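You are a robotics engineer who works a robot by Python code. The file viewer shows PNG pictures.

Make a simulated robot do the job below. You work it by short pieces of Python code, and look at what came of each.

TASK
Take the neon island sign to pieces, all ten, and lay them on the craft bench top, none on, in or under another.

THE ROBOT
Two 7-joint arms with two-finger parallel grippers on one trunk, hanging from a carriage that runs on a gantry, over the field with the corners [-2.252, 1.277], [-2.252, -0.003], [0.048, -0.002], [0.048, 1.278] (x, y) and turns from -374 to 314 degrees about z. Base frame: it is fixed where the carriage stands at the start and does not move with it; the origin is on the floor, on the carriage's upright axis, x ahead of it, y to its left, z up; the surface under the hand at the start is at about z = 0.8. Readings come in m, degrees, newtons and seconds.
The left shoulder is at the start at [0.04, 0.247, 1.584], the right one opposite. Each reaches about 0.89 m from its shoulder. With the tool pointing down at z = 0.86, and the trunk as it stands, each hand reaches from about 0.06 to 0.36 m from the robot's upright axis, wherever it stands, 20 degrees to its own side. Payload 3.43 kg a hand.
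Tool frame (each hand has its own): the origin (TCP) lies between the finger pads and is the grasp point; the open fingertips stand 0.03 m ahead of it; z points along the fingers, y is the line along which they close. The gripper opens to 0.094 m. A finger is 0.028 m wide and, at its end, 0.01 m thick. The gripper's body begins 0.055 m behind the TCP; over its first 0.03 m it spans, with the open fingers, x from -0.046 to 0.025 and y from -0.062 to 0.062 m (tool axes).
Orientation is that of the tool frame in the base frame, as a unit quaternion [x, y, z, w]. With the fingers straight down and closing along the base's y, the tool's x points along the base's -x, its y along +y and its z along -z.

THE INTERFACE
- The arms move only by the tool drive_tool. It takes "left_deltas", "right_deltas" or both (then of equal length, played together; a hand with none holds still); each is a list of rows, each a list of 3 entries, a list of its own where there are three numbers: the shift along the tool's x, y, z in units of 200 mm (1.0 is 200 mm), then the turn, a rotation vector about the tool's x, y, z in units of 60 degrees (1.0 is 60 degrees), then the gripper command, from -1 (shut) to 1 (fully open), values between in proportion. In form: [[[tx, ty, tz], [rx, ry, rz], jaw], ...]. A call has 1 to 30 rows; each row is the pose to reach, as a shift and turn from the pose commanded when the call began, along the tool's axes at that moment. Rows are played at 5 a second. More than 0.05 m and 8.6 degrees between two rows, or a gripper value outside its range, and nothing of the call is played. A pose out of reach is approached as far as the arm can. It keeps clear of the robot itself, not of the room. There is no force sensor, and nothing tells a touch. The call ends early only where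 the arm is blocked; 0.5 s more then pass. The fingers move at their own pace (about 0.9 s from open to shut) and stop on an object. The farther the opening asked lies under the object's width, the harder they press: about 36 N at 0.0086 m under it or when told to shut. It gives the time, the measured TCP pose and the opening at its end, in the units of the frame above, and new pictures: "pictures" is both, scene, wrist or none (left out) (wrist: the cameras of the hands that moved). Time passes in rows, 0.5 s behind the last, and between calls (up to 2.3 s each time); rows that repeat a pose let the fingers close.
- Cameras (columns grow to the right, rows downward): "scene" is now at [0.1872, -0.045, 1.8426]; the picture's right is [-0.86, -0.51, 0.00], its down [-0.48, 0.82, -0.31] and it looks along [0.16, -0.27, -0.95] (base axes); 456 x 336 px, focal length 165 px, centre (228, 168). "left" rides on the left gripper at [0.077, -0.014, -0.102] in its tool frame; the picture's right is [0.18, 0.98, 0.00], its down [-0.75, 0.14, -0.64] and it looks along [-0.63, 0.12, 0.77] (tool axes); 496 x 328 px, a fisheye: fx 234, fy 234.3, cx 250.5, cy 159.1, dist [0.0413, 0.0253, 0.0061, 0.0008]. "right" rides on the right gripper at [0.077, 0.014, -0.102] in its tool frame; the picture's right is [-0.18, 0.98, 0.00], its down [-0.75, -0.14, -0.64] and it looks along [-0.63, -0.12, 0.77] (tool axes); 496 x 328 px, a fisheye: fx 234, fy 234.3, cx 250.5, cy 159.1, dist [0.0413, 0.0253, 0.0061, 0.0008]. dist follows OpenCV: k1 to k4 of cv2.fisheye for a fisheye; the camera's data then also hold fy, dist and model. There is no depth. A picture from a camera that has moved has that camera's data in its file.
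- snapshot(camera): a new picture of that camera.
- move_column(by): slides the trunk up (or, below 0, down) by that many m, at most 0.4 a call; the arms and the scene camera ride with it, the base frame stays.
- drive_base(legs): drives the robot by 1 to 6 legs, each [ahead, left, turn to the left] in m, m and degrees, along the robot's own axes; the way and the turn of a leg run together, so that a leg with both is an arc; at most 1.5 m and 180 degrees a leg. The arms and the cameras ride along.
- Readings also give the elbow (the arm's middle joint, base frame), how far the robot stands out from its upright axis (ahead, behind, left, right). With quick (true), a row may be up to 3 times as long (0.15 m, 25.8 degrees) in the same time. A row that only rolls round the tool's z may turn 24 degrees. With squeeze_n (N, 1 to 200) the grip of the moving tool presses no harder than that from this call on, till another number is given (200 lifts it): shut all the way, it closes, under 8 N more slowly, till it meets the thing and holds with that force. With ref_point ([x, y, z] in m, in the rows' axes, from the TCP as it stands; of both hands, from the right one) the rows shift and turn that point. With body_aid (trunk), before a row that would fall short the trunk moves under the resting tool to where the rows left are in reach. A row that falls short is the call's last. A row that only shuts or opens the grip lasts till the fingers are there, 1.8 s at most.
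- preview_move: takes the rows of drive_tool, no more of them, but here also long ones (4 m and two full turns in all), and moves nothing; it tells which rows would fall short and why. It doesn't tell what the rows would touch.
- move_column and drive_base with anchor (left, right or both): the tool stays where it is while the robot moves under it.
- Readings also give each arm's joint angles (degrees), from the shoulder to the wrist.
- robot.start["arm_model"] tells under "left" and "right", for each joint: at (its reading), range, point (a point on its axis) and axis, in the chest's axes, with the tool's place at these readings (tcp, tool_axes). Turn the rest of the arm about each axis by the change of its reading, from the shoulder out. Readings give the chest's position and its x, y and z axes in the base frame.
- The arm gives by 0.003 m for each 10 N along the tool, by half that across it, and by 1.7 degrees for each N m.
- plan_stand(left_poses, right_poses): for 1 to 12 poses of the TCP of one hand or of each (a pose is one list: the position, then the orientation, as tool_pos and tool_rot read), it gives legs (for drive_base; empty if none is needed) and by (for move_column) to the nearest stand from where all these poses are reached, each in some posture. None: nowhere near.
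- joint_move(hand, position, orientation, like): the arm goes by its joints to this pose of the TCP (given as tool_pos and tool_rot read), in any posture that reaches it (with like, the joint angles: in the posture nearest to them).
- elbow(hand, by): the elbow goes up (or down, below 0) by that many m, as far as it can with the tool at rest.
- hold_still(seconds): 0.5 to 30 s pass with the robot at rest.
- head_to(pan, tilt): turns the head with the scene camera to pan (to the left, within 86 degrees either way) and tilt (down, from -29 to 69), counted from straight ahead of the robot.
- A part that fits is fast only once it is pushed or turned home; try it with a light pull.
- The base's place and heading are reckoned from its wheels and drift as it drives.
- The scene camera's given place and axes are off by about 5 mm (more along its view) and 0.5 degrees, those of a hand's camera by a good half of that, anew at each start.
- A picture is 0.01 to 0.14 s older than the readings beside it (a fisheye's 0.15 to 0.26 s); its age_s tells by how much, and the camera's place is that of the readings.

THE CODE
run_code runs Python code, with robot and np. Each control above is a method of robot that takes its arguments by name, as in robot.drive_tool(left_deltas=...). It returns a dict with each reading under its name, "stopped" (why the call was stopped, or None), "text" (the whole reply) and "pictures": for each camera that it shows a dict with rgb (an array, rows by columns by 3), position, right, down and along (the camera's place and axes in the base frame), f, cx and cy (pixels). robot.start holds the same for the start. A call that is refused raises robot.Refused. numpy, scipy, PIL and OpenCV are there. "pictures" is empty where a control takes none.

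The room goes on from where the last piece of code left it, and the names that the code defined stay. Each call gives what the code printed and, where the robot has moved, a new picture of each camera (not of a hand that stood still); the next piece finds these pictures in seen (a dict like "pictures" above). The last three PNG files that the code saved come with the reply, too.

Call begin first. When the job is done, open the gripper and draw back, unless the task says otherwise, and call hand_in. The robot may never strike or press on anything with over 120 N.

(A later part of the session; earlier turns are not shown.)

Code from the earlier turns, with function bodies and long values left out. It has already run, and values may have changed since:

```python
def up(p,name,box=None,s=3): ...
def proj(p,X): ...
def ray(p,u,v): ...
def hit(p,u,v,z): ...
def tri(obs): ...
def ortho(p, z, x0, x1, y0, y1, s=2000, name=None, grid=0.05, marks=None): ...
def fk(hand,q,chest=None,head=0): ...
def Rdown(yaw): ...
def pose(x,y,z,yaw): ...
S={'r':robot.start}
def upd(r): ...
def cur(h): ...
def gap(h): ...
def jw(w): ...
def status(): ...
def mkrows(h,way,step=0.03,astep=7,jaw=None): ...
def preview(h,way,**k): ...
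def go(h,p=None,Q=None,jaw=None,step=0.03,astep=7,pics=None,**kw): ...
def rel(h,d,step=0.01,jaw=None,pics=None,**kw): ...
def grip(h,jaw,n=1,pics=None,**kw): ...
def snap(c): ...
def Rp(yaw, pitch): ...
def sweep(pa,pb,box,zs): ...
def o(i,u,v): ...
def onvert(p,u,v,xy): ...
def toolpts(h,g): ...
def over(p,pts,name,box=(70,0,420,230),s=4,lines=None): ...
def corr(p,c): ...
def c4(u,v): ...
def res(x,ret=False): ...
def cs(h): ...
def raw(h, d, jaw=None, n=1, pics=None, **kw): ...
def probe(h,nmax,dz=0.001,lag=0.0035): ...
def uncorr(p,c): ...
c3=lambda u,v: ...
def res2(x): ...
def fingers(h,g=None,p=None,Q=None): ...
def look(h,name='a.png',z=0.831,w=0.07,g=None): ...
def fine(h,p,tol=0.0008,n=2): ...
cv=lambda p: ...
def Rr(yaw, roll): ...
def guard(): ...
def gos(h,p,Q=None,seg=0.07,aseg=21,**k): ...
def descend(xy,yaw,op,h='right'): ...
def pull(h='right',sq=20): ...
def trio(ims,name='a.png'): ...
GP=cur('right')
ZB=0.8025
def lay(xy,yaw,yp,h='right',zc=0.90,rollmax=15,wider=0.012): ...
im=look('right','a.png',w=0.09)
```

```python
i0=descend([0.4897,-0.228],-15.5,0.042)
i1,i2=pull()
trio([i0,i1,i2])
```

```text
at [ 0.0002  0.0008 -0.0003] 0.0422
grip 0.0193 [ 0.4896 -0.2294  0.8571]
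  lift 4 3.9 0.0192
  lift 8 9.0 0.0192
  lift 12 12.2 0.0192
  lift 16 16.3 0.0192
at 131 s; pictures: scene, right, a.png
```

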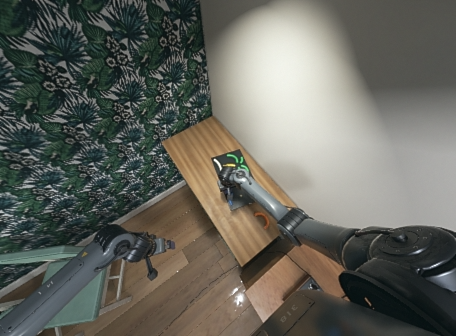

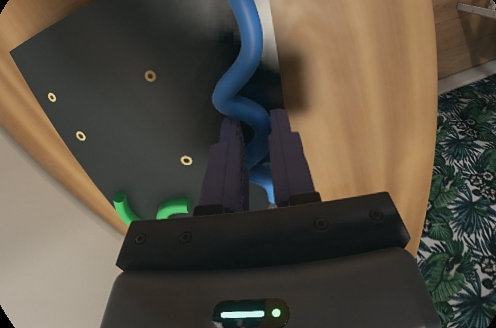

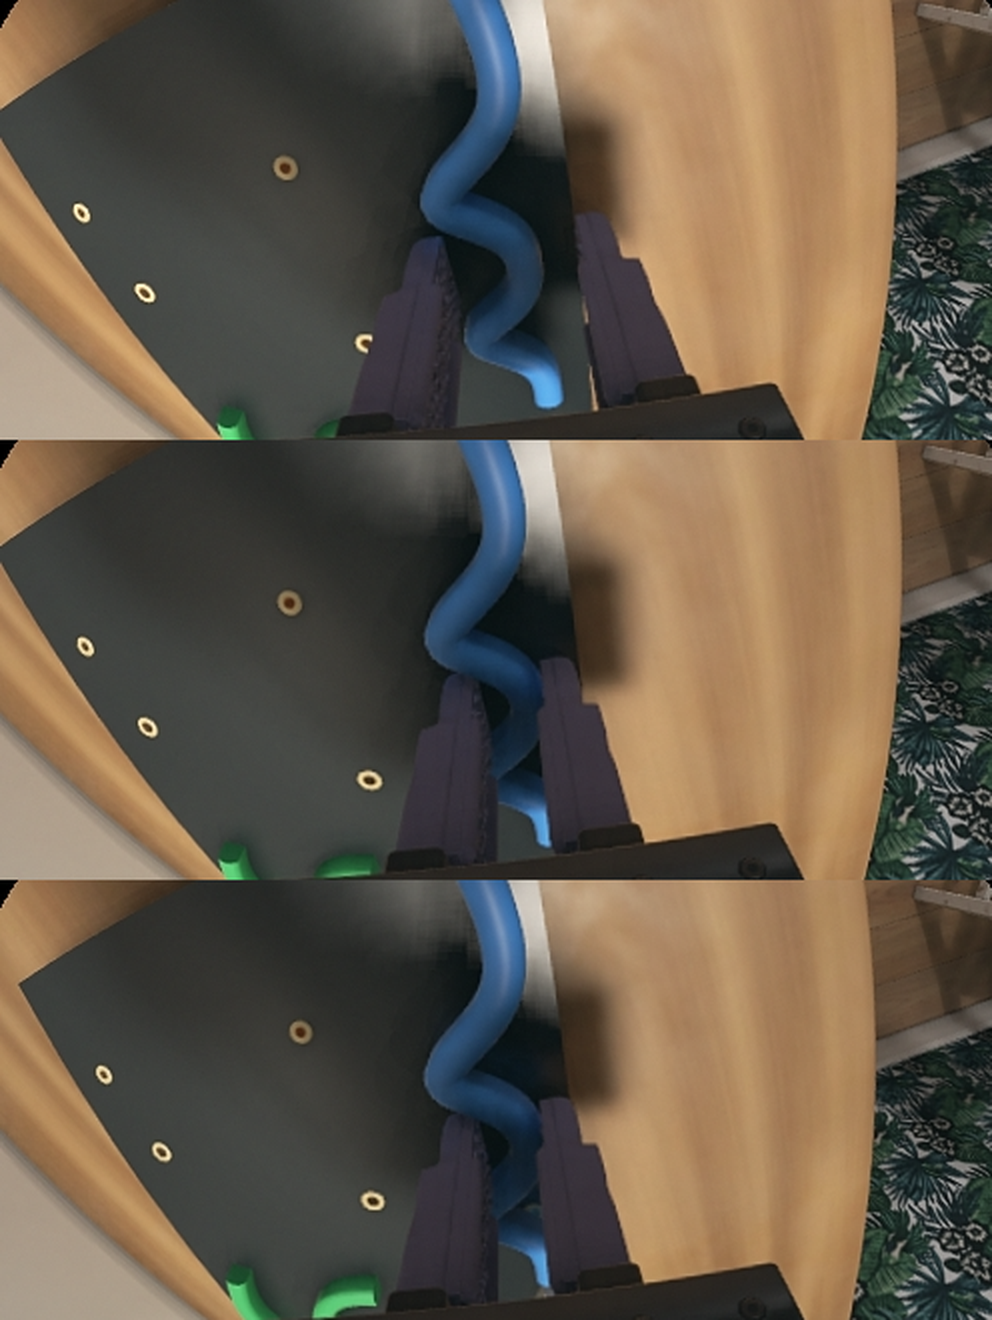

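```python
GP=cur('right')
raw('right',[0,0,0.035],n=4)
gos('right',[0.45,-0.165,0.91],Rdown(-15.5))
im=cs('right'); ortho(im,0.825,0.38,0.62,-0.34,-0.12,4000,'a.png',0.01,marks=[GP[0]]);print(GP[0],gap('right'))
print(preview('right',[([0.27,-0.19,0.90],Rr(0,0)),([0.27,-0.19,0.835],Rr(0,12))]))
```

```text
[ 0.4898 -0.2271  0.8734] 0.0191
every row is in reach
at 134 s; pictures: scene, right, a.png
```

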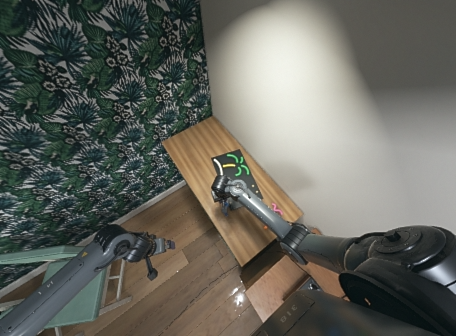

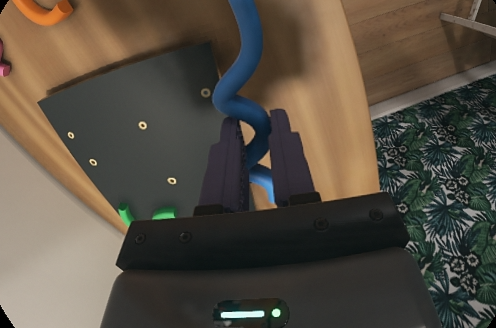

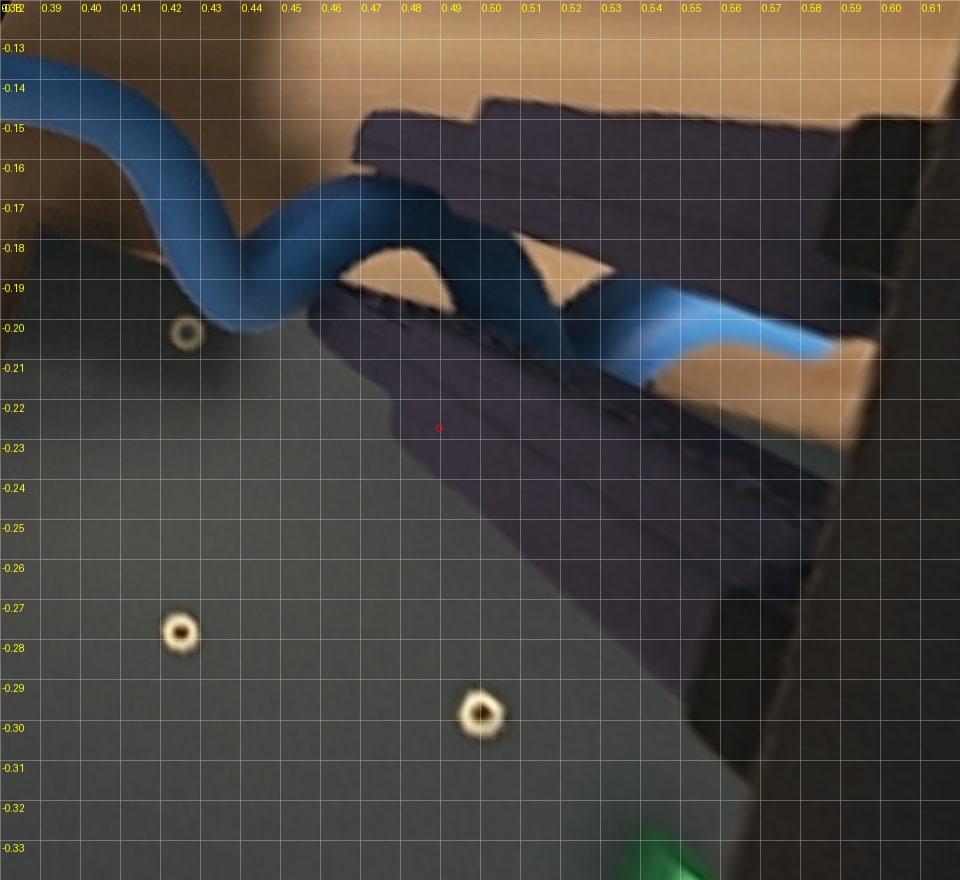

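```python
trio(lay([0.268,-0.197],0,0.005,rollmax=13)); status()
```

```text
roll 13.0 expect 0.8394
[(0.8427, 0.8437), (0.8417, 0.842), (0.8407, 0.8408), (0.8397, 0.8403), (0.8387, 0.8404), (0.8377, 0.8398), (0.8367, 0.839)]
left [0.3996 0.1805 1.0004] ypr [-20.3   0.3  -0.3] gap 0.094 q [68.9, 36.8, -104.0, 99.6, -65.8, -20.5, 130.1] elb [0.3112, 0.4251, 1.383]
right [ 0.2687 -0.1971  0.8993] ypr [ 0.  -0.1  0.3] gap 0.0392 q [-22.5, 8.8, -7.0, 105.8, -35.6, -80.3, 45.0] elb [-0.0607, -0.2932, 1.1719]
base [-0.0022, 0.0048, 0.1] chest [-0.0009, 0.0003, 1.4935] out [0.489, 0.124, 0.5, 0.354] t 146.9
at 147 s; pictures: scene, right, a.png
```

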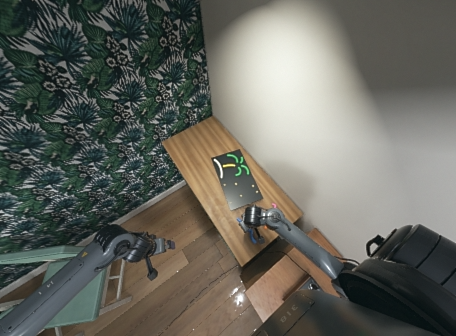

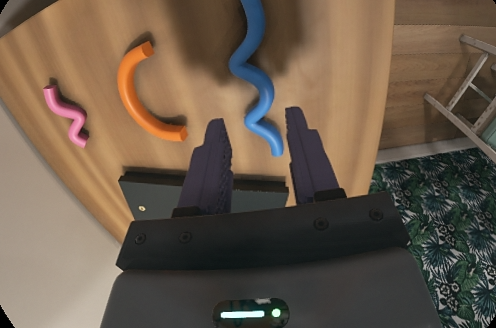

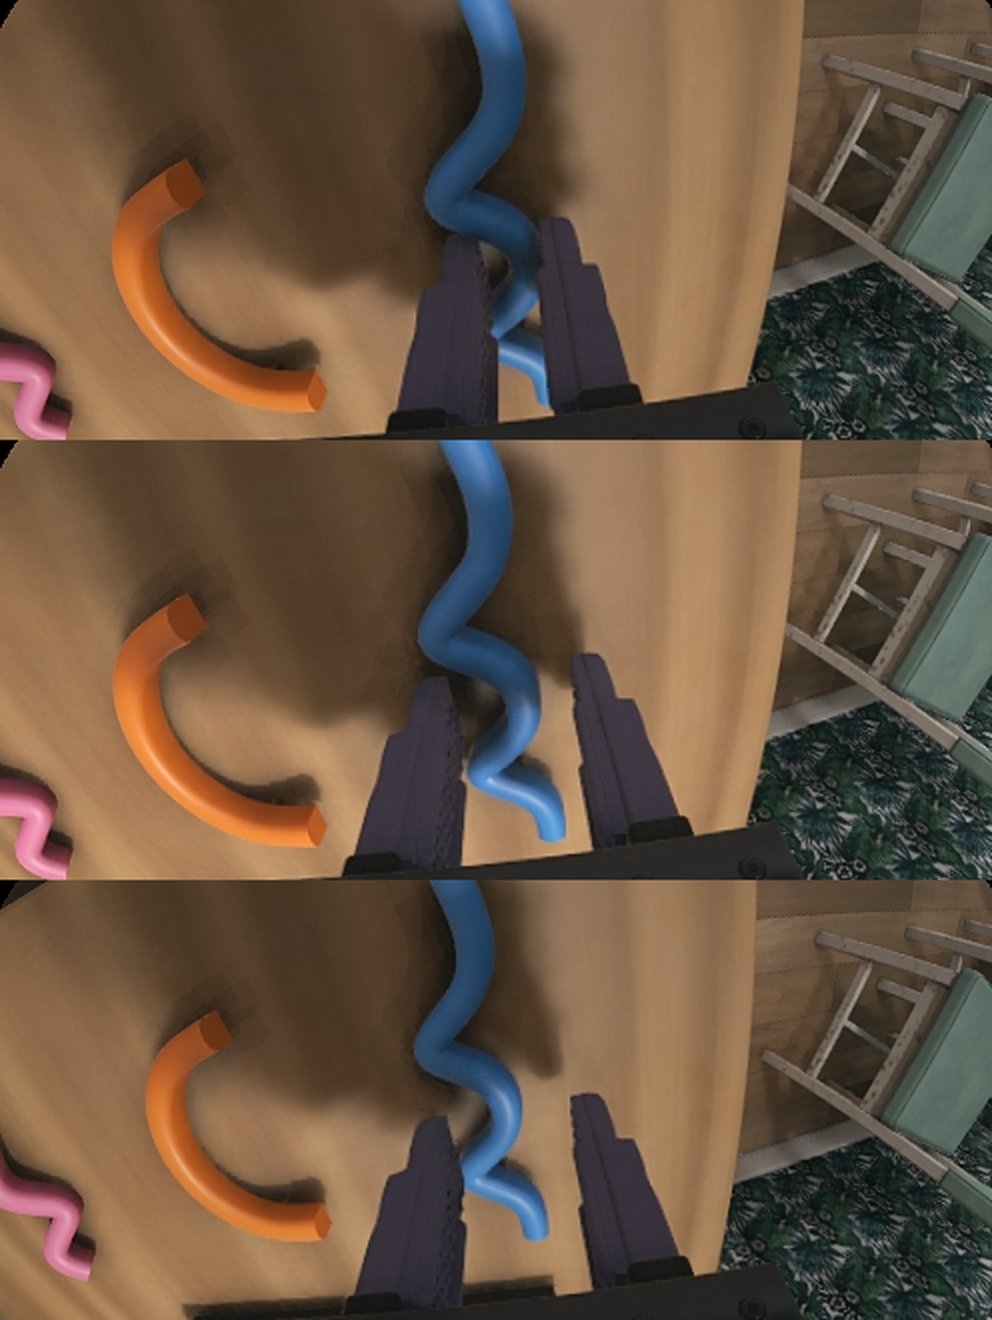

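```python
gos('right',[0.46,-0.33,0.97],Rdown(-30))
upd(robot.move_column(by=-0.06))
gos('right',[0.50,-0.35,0.965],Rdown(-30))
upd(robot.move_column(by=-0.05))
status()
r=upd(robot.drive_base(legs=[[0.044,0,0],[0,0,25]])); 
upd(robot.head_to(pan=-55,tilt=58))
status()
```

```text
left [0.3992 0.1799 0.8902] ypr [-20.3   0.3  -0.3] gap 0.094 q [68.9, 36.7, -104.2, 99.4, -65.5, -20.5, 130.1] elb [0.3062, 0.424, 1.274]
right [ 0.4991 -0.3499  0.9162] ypr [-29.9   0.2   0.2] gap 0.0392 q [16.1, -0.4, 22.3, 86.0, -29.8, -102.6, 37.7] elb [0.1617, -0.2574, 1.0669]
base [-0.0022, 0.0048, 0.1] chest [0.0009, 0.0006, 1.3849] out [0.548, 0.094, 0.5, 0.409] t 155.9
left [0.3286 0.3341 0.8896] ypr [ 4.9  0.2 -0.5] gap 0.094 q [68.9, 36.7, -104.2, 99.4, -65.5, -20.5, 130.1] elb [0.1431, 0.5148, 1.2719]
right [ 0.6453 -0.1041  0.9148] ypr [-4.7  0.2  0.2] gap 0.0392 q [16.1, -0.4, 22.3, 85.9, -29.8, -102.5, 37.7] elb [0.2973, -0.1632, 1.0658]
base [0.0447, -0.0004, 25.0] chest [0.0447, 0.0013, 1.3844] out [0.548, 0.094, 0.5, 0.409] t 159.6
at 160 s; pictures: scene, right, left
```

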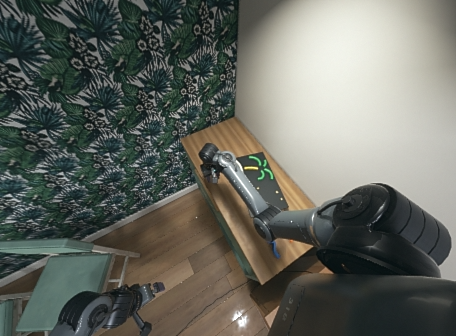

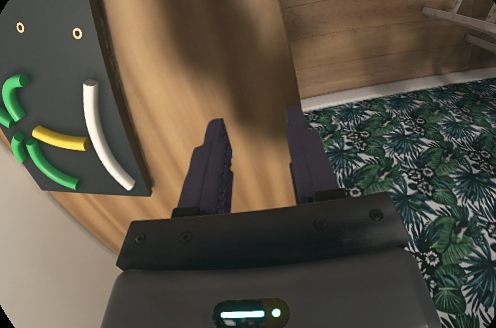

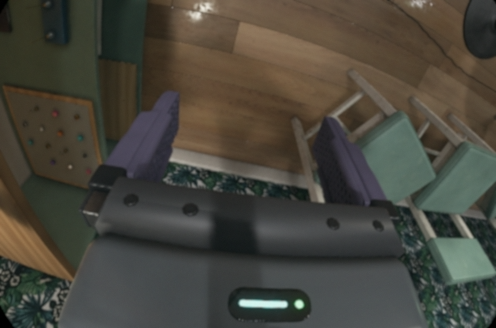

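```python
def clear():
    r=S['r']; pts,tcp,T=fk('right',r['right_joint angles'],np.array(r['chest position']),r['robot x, y, heading'][2])
    p,Q=cur('right'); body=p+Q.apply([[a,b,c] for a in(-0.046,0.025) for b in(-0.062,0.062) for c in (-0.055,-0.085)])
    cam=p+Q.apply([0.077,0.014,-0.102])
    return dict(elbow=round(pts[3][1]-0.075,3),j5=round(pts[4][1]-0.05,3),j6=round(pts[5][1]-0.06,3),body=round(body[:,1].min(),3),cam=round(cam[1]-0.035,3))
def guard():
    c=clear()
    if min(c.values())<-0.495: raise RuntimeError('near wall %s'%c)
print(preview('right',[([0.65,-0.34,0.92],Rdown(-15.5))]))
gos('right',[0.65,-0.34,0.92],Rdown(-15.5),jaw=1); W1=cs('right');print(clear());status()
ortho(W1,0.831,0.52,0.80,-0.52,-0.22,3600,'a.png',0.01)
gos('right',[0.60,-0.375,0.92],Rdown(-15.5)); W2=cs('right');print(clear())
ortho(W2,0.831,0.48,0.76,-0.52,-0.22,3600,'b.png',0.01)
status()
```

```text
every row is in reach
off by [ 0.0015 -0.0016  0.0021] 0.2
{'elbow': np.float64(-0.301), 'j5': np.float64(-0.396), 'j6': np.float64(-0.4), 'body': np.float64(-0.41), 'cam': np.float64(-0.339)}
left [0.3286 0.3344 0.8896] ypr [ 4.9  0.1 -0.5] gap 0.094 q [68.9, 36.7, -104.2, 99.4, -65.5, -20.5, 130.1] elb [0.1431, 0.5148, 1.2719]
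right [ 0.6504 -0.3379  0.9192] ypr [-15.4  -0.6   0.3] gap 0.0934 q [15.5, 8.5, 49.4, 84.3, -29.6, -101.9, 20.1] elb [0.3153, -0.2257, 1.071]
base [0.0447, -0.0003, 25.0] chest [0.0447, 0.0015, 1.3844] out [0.489, 0.094, 0.5, 0.621] t 163.5
off by [ 0.0153  0.013  -0.0003] 0.2
Traceback (most recent call last):
  File "code34", line 13, in <module>
    gos('right',[0.60,-0.375,0.92],Rdown(-15.5)); W2=cs('right');print(clear())
    ~~~^^^^^^^^^^^^^^^^^^^^^^^^^^^^^^^^^^^^^^^^^
  File "code24", line 12, in gos
    if r['stopped'] or 'out of reach' in r['text']: raise RuntimeError(r['text'])
                                                    ^^^^^^^^^^^^^^^^^^^^^^^^^^^^^
RuntimeError: clock: 164.3
left_tool_pos: [0.3288, 0.3342, 0.8896]
left_tool_rot: [-0.043, 0.999, -0.004, -0.001]
left_finger_gap: 0.094
left_joint angles: [68.9, 36.7, -104.2, 99.4, -65.5, -20.4, 130.1]
left_elbow: [0.1431, 0.5148, 1.2719]
right_tool_pos: [0.6153, -0.362, 0.9197]
right_tool_rot: [0.135, 0.991, 0.001, -0.001]
right_finger_gap: 0.0934
right_joint angles: [13.8, 5.9, 56.4, 89.2, -35.3, -104.4, 18.9]
right_elbow: [0.2987, -0.2147, 1.0637]
right hand out of reach, approached as far as the arm can: row 3 (row 3: the arm would meet the robot's body; short by 0.02 m and 0.0 degrees)
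right joints allow a turn about the tool's z of: [230.0, 0.0]
trunk travel left (down, up): [-0.538, 0.243]
robot x, y, heading: [0.0447, -0.0003, 25.0]
stands out: [0.489, 0.094, 0.5, 0.629]
chest position: [0.0448, 0.0014, 1.3844]
chest axes: [[0.905, 0.4255, 0.0001], [-0.4255, 0.905, 0.0], [-0.0001, 0.0, 1.0]]
head pan, tilt: [-54.9, 58.0]
at 164 s; pictures: scene, right, a.png
```

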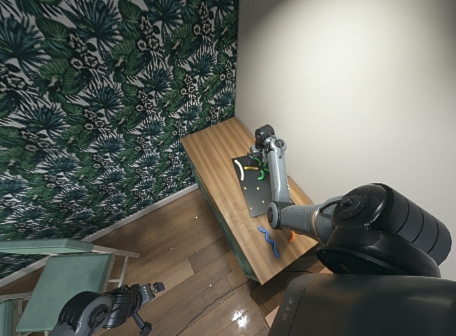

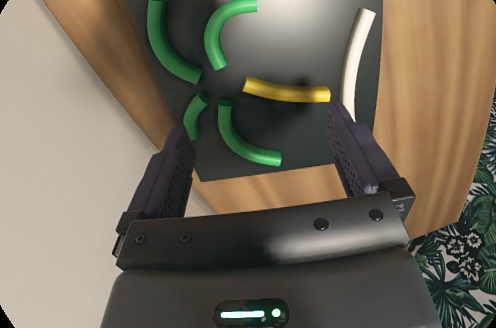

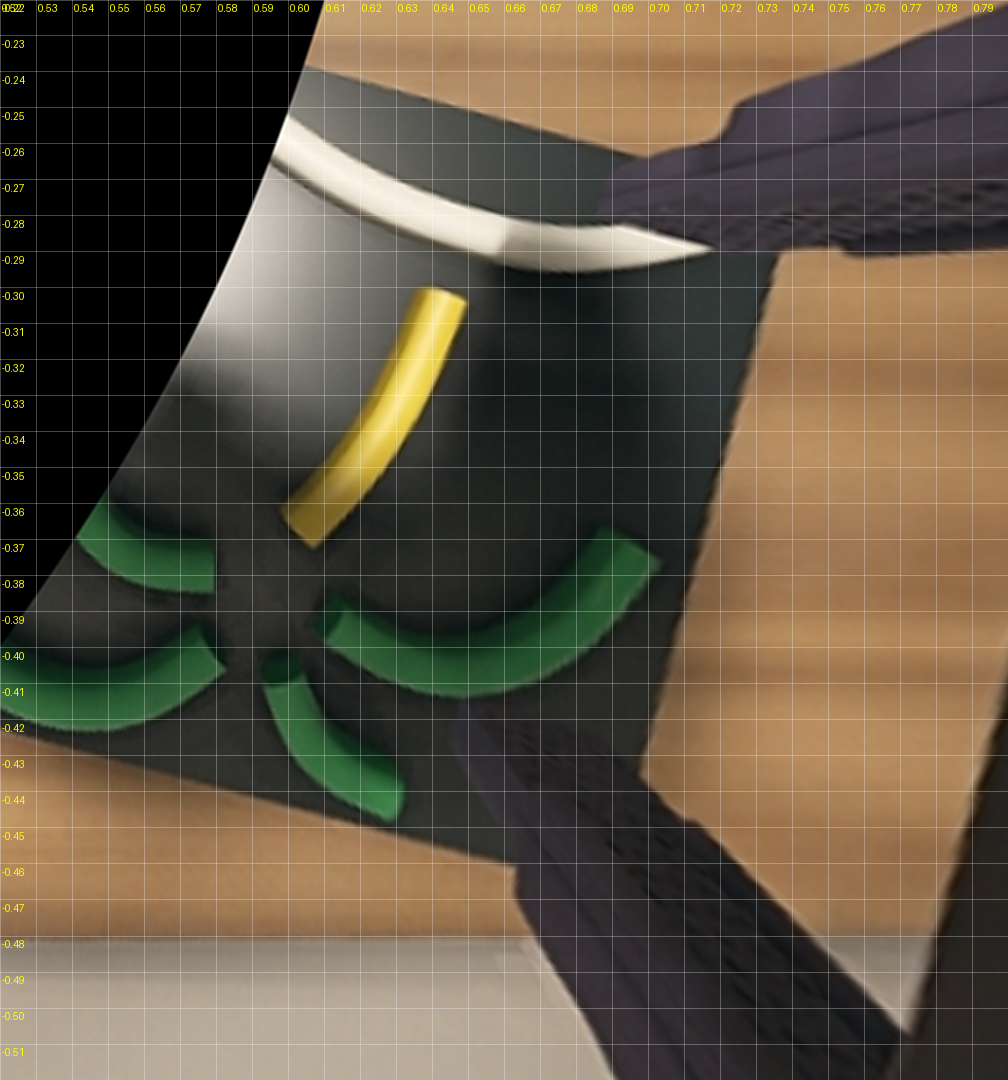

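```python
upd(robot.move_column(by=0.04))
go('right',[0.625,-0.34,0.90],Rdown(-15.5),jaw=jw(0.05))
print(preview('right',[([0.627,-0.335,0.885],Rdown(60)),([0.627,-0.335,0.857],Rdown(60))]))
gos('right',[0.627,-0.335,0.885],Rdown(60))
im=look('right','a.png');status();print(clear())
```

```text
every row is in reach
left [0.3306 0.3335 0.9299] ypr [ 4.9  0.1 -0.5] gap 0.094 q [68.9, 36.7, -104.2, 99.4, -65.6, -20.5, 130.1] elb [0.1409, 0.5176, 1.3145]
right [ 0.6271 -0.3351  0.8838] ypr [60.3  0.2  0. ] gap 0.0508 q [11.4, 16.1, 46.4, 69.3, -65.1, -87.4, -18.4] elb [0.3116, -0.273, 1.1141]
base [0.0447, -0.0003, 25.0] chest [0.045, 0.0003, 1.4244] out [0.489, 0.094, 0.5, 0.621] t 171.5
{'elbow': np.float64(-0.35), 'j5': np.float64(-0.439), 'j6': np.float64(-0.397), 'body': np.float64(-0.388), 'cam': np.float64(-0.43)}
at 171 s; pictures: scene, right, left, a.png
```

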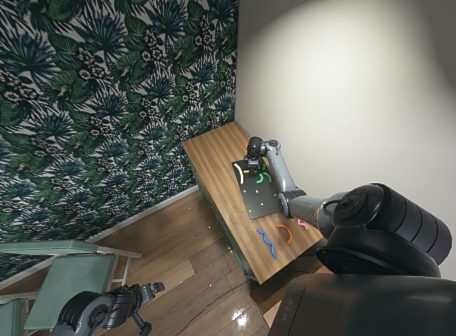

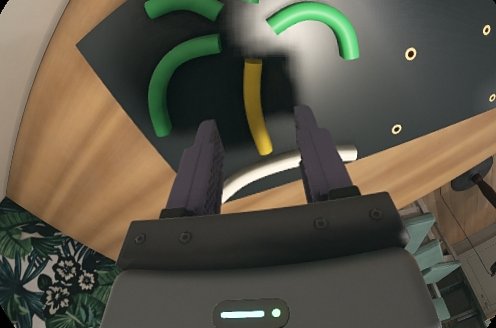

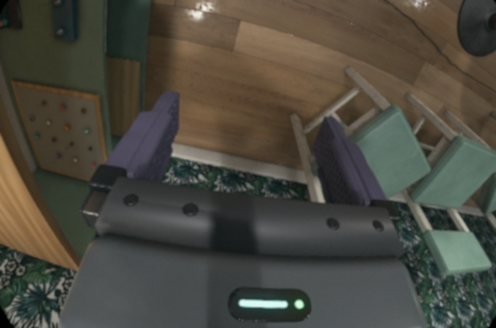

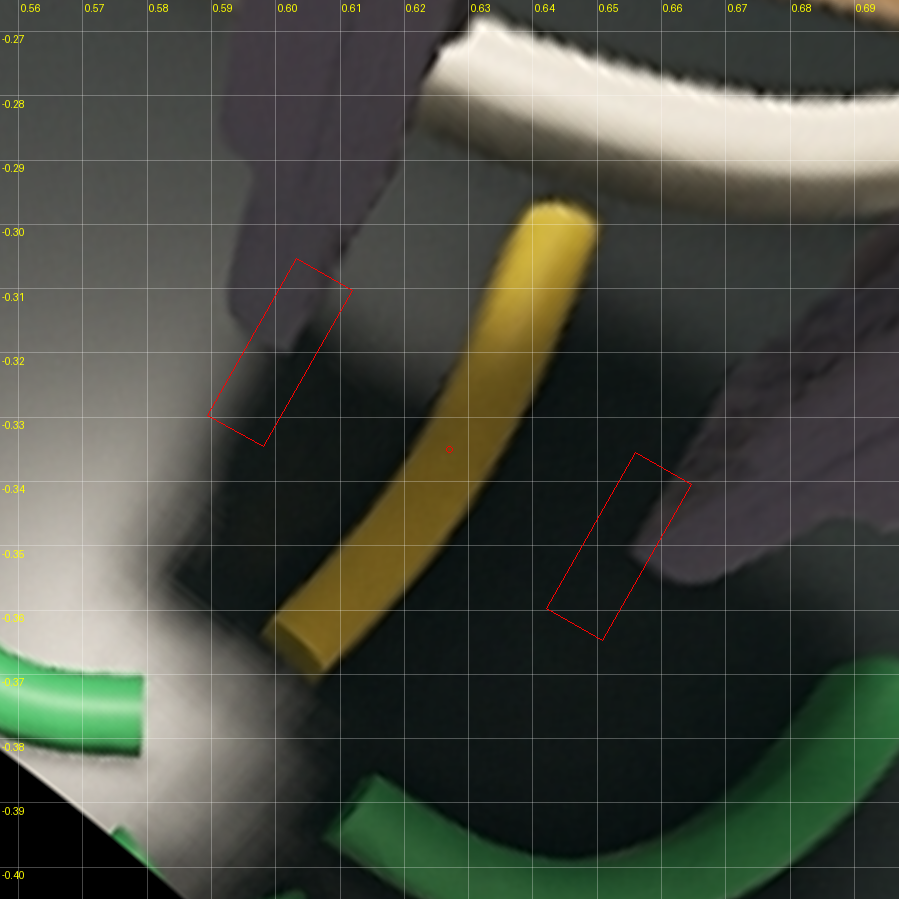

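```python
i0=descend([0.6268,-0.3357],58.5,0.036)
i1,i2=pull()
trio([i0,i1,i2])
```

```text
at [ 0.      0.0005 -0.0005] 0.0361
grip 0.0119 [ 0.6268 -0.3358  0.8563]
  lift 4 4.1 0.0118
  lift 8 8.4 0.0118
  lift 12 12.1 0.0118
  lift 16 15.9 0.0118
at 179 s; pictures: scene, right, a.png
```

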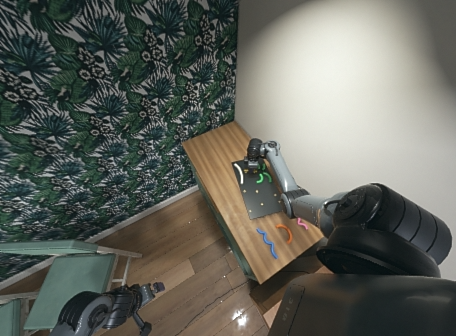

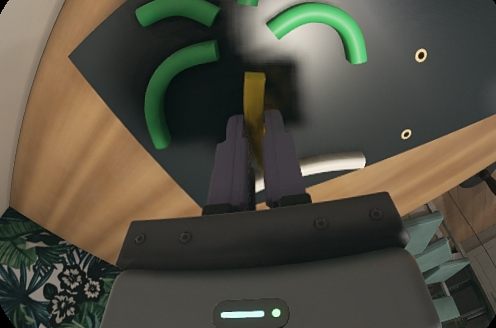

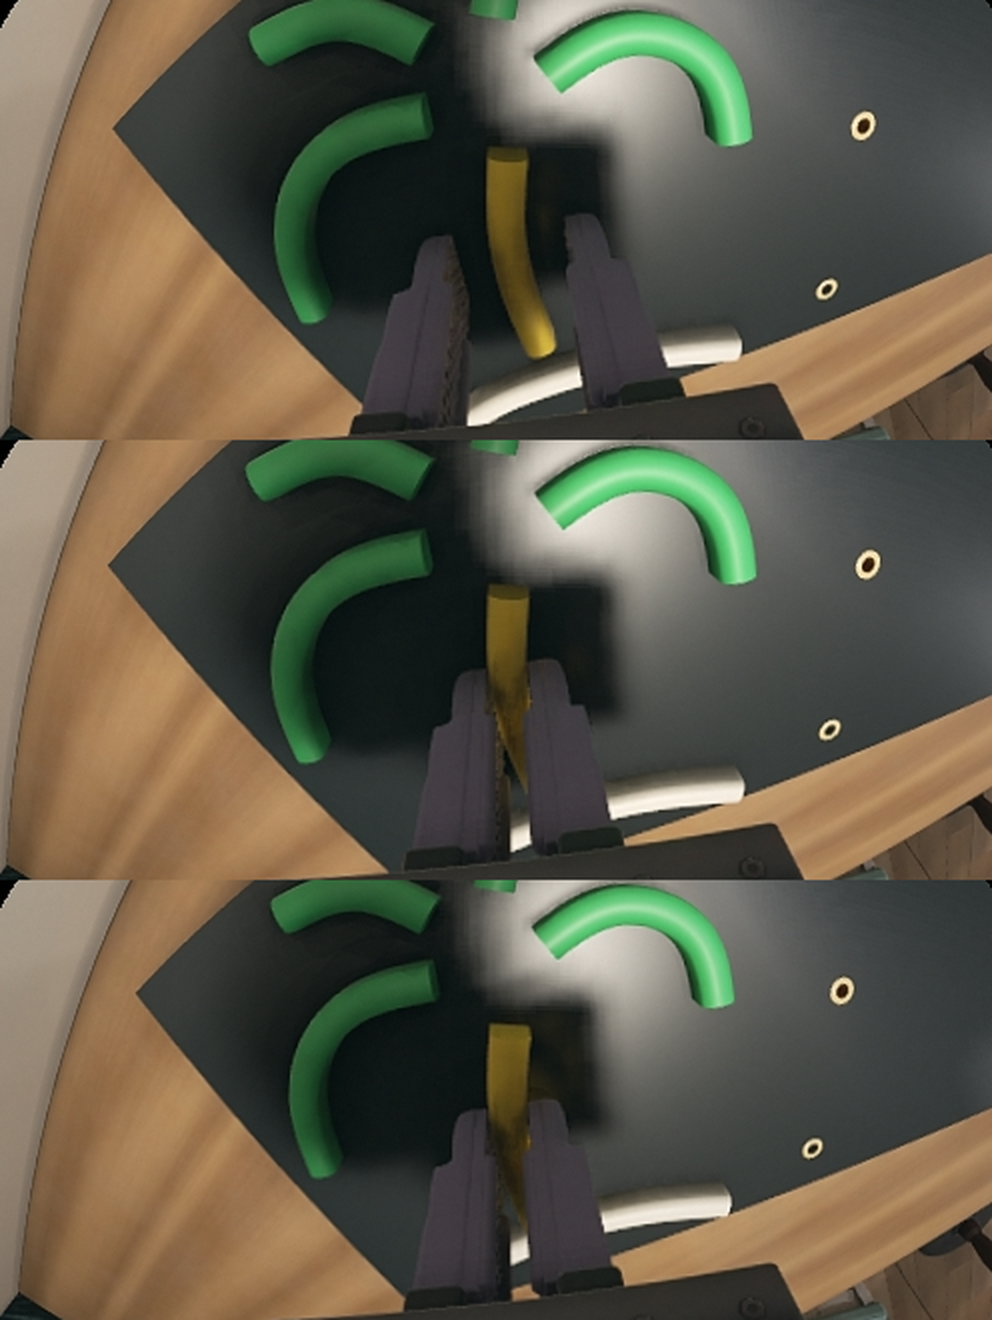

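```python
raw('right',[0,0,0.028],n=4)
print(preview('right',[([0.69,-0.125,0.90],Rr(5,0)),([0.69,-0.125,0.835],Rr(5,15))]))
trio(lay([0.69,-0.125],5,0.002)); status()
```

```text
every row is in reach
roll 15.0 expect 0.8397
[(0.8438, 0.842), (0.8428, 0.8418), (0.8418, 0.8391), (0.8408, 0.8383), (0.8398, 0.8388), (0.8388, 0.8387), (0.8378, 0.8387), (0.8368, 0.8386), (0.8358, 0.8384)]
left [0.3306 0.3333 0.9299] ypr [ 4.9  0.2 -0.5] gap 0.094 q [68.9, 36.7, -104.2, 99.4, -65.6, -20.5, 130.1] elb [0.1409, 0.5176, 1.3145]
right [ 0.6905 -0.124   0.9005] ypr [ 4.9 -0.  -0.1] gap 0.0313 q [21.3, 7.8, 18.8, 67.1, -29.5, -89.6, 29.4] elb [0.3437, -0.192, 1.1238]
base [0.0447, -0.0004, 25.0] chest [0.045, 0.0002, 1.4245] out [0.58, 0.094, 0.5, 0.446] t 196.1
at 196 s; pictures: scene, right, a.png
```

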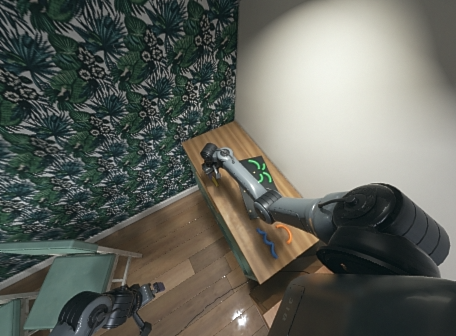

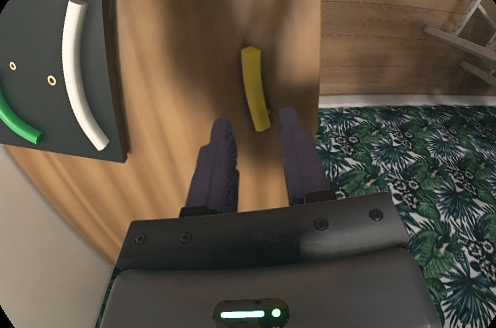

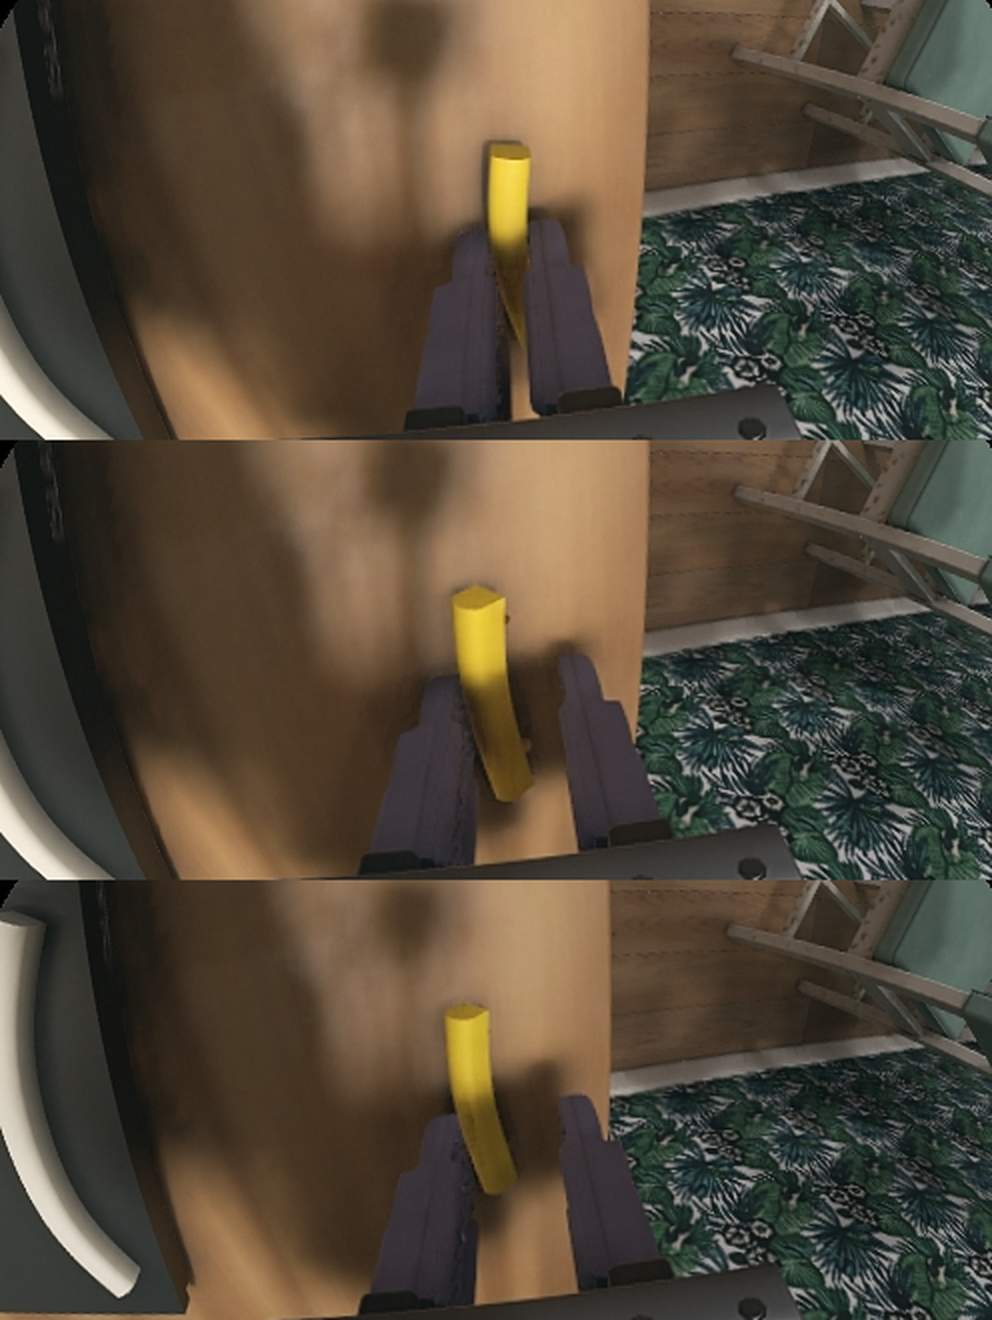

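```python
gos('right',[0.655,-0.284,0.895],Rdown(-14),jaw=jw(0.05))
gos('right',[0.655,-0.284,0.885],Rdown(-14))
im=look('right','a.png',w=0.09);status();print(clear())
```

```text
off by [-0.0028 -0.0016 -0.0007] 0.5
left [0.3303 0.3334 0.9298] ypr [ 4.9  0.2 -0.5] gap 0.094 q [68.9, 36.7, -104.2, 99.4, -65.6, -20.5, 130.1] elb [0.1409, 0.5176, 1.3145]
right [ 0.6522 -0.2856  0.8843] ypr [-14.3  -0.3  -0.3] gap 0.0494 q [12.0, 9.9, 37.9, 74.4, -27.8, -89.6, 28.3] elb [0.3013, -0.2377, 1.104]
base [0.0447, -0.0004, 25.0] chest [0.0448, 0.0003, 1.4245] out [0.489, 0.094, 0.5, 0.57] t 199.6
{'elbow': np.float64(-0.312), 'j5': np.float64(-0.355), 'j6': np.float64(-0.346), 'body': np.float64(-0.357), 'cam': np.float64(-0.288)}
at 200 s; pictures: scene, right, a.png
```

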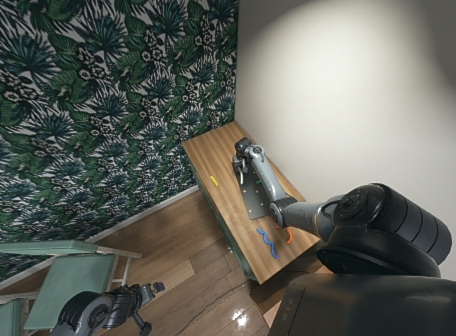

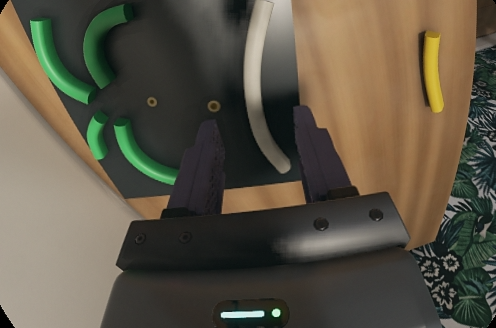

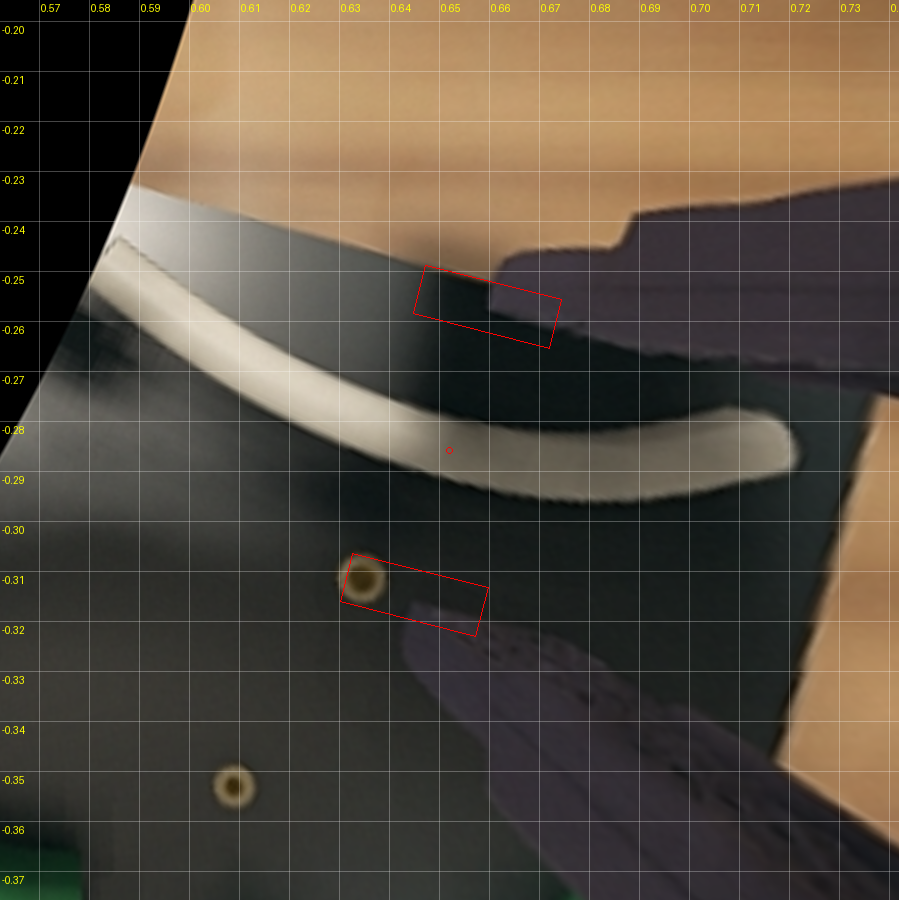

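```python
i0=descend([0.645,-0.2836],-15.5,0.036)
i1,i2=pull()
trio([i0,i1,i2])
```

```text
at [ 0.     -0.0004 -0.0002] 0.0358
grip 0.0118 [ 0.6445 -0.2826  0.8574]
  lift 4 2.1 0.0117
  lift 8 5.6 0.0117
  lift 12 11.8 0.0112
  lift 16 15.9 0.0112
at 207 s; pictures: scene, right, a.png
```

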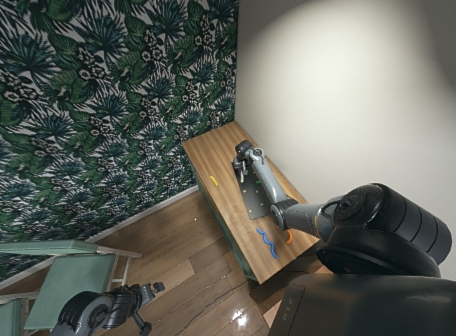

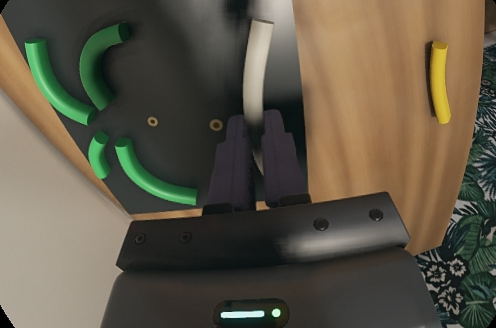

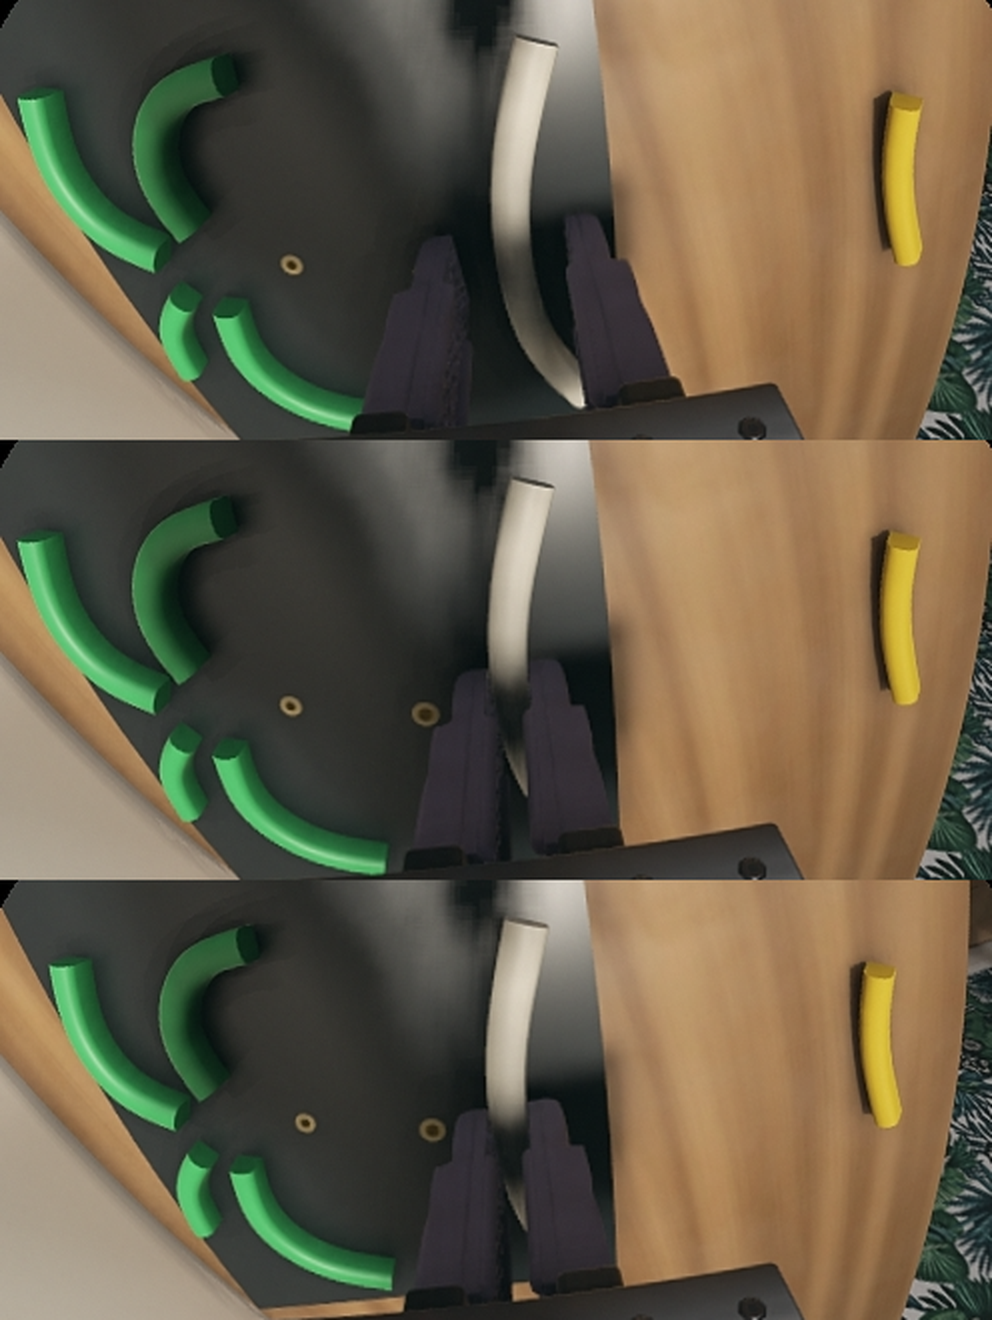

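```python
raw('right',[0,0,0.028],n=4); print(gap('right'))
print(preview('right',[([0.70,-0.203,0.90],Rr(-10,0)),([0.70,-0.203,0.835],Rr(-10,15))]))
assert gap('right')>0.0105
trio(lay([0.70,-0.203],-10,0.008)); status()
```

```text
0.0112
every row is in reach
roll 15.0 expect 0.8381
[(0.8429, 0.8424), (0.8419, 0.8408), (0.8409, 0.839), (0.8399, 0.8393), (0.8389, 0.8394), (0.8379, 0.8386), (0.8369, 0.8385), (0.8359, 0.8385)]
left [0.3302 0.3328 0.9288] ypr [ 4.9  0.1 -0.5] gap 0.094 q [68.9, 36.7, -104.2, 99.3, -65.5, -20.5, 130.0] elb [0.1409, 0.5176, 1.3145]
right [ 0.7018 -0.2021  0.9003] ypr [-10.3   0.   -0. ] gap 0.0314 q [20.5, 11.0, 26.4, 66.3, -25.7, -89.4, 32.7] elb [0.3489, -0.2162, 1.1258]
base [0.0447, -0.0004, 25.0] chest [0.0441, 0.0008, 1.4255] out [0.556, 0.094, 0.5, 0.517] t 221.0
at 221 s; pictures: scene, right, a.png
```

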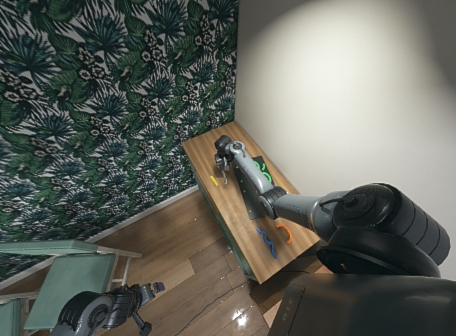

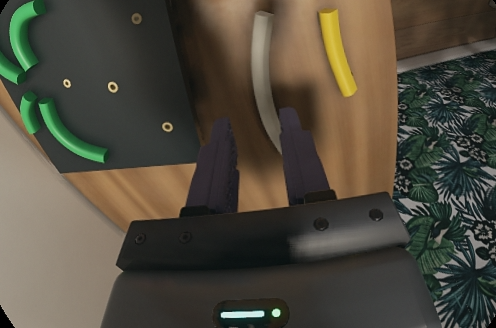

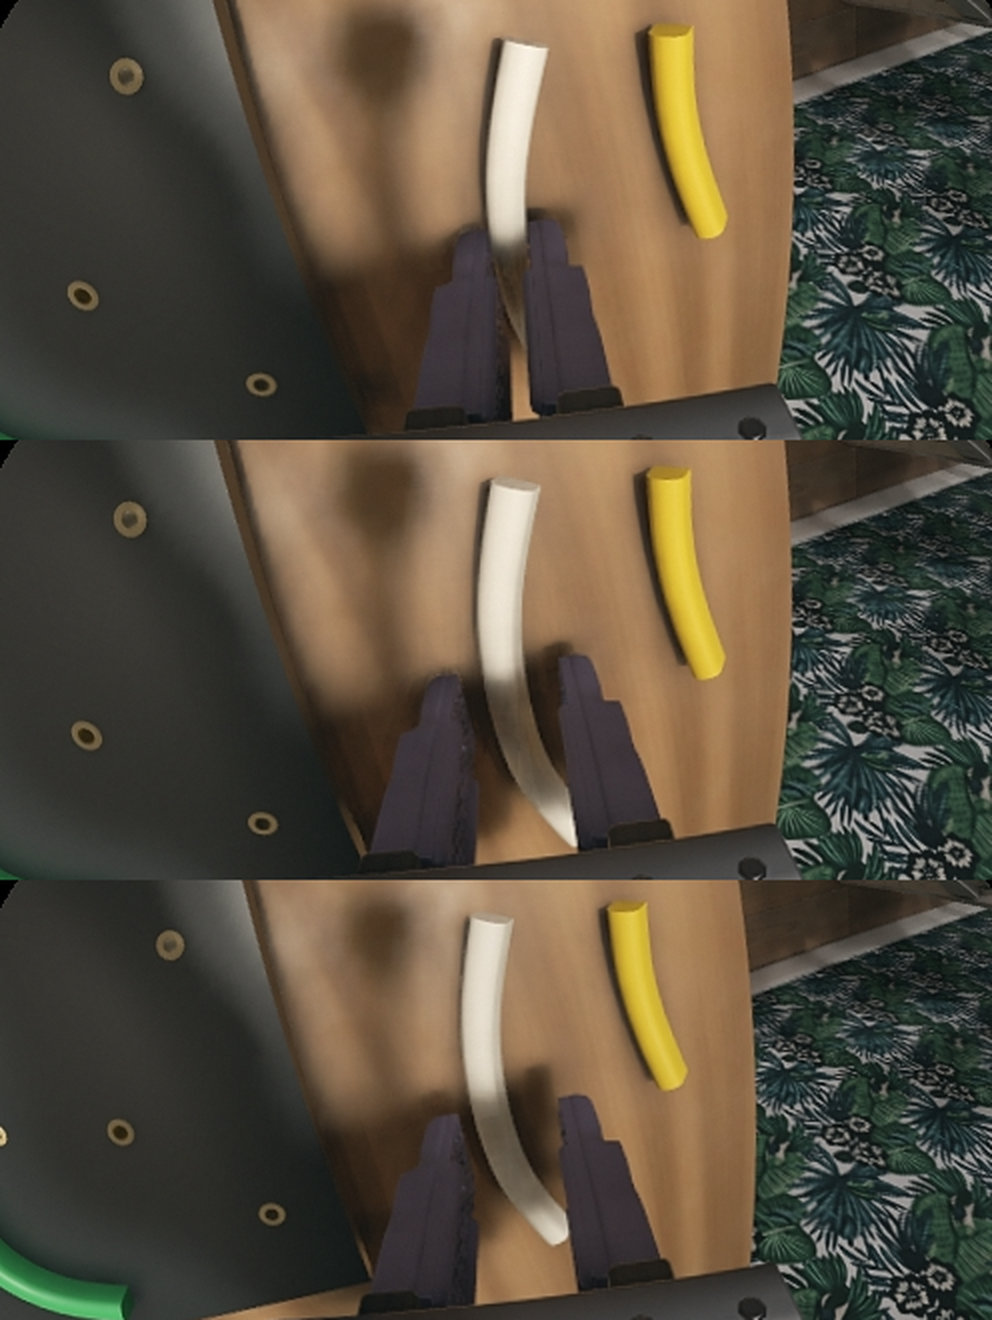

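```python
print(preview('right',[([0.657,-0.403,0.885],Rdown(12)),([0.657,-0.403,0.857],Rdown(12))]))
gos('right',[0.657,-0.37,0.89],Rdown(12),jaw=jw(0.045)); print(clear())
gos('right',[0.657,-0.403,0.885],Rdown(12))
im=look('right','a.png',w=0.08);status();print(clear())
```

```text
every row is in reach
{'elbow': np.float64(-0.355), 'j5': np.float64(-0.449), 'j6': np.float64(-0.433), 'body': np.float64(-0.435), 'cam': np.float64(-0.407)}
left [0.3295 0.3331 0.9307] ypr [ 4.9  0.2 -0.5] gap 0.094 q [68.9, 36.7, -104.2, 99.3, -65.5, -20.5, 130.0] elb [0.1409, 0.5176, 1.3145]
right [ 0.6574 -0.4044  0.8873] ypr [12.1 -0.4 -0.2] gap 0.0453 q [13.5, 21.9, 48.0, 61.0, -44.0, -84.3, 5.5] elb [0.3311, -0.299, 1.1304]
base [0.0447, -0.0003, 25.0] chest [0.044, 0.0009, 1.4255] out [0.489, 0.094, 0.5, 0.678] t 224.7
{'elbow': np.float64(-0.376), 'j5': np.float64(-0.479), 'j6': np.float64(-0.466), 'body': np.float64(-0.47), 'cam': np.float64(-0.441)}
at 225 s; pictures: scene, right, a.png
```

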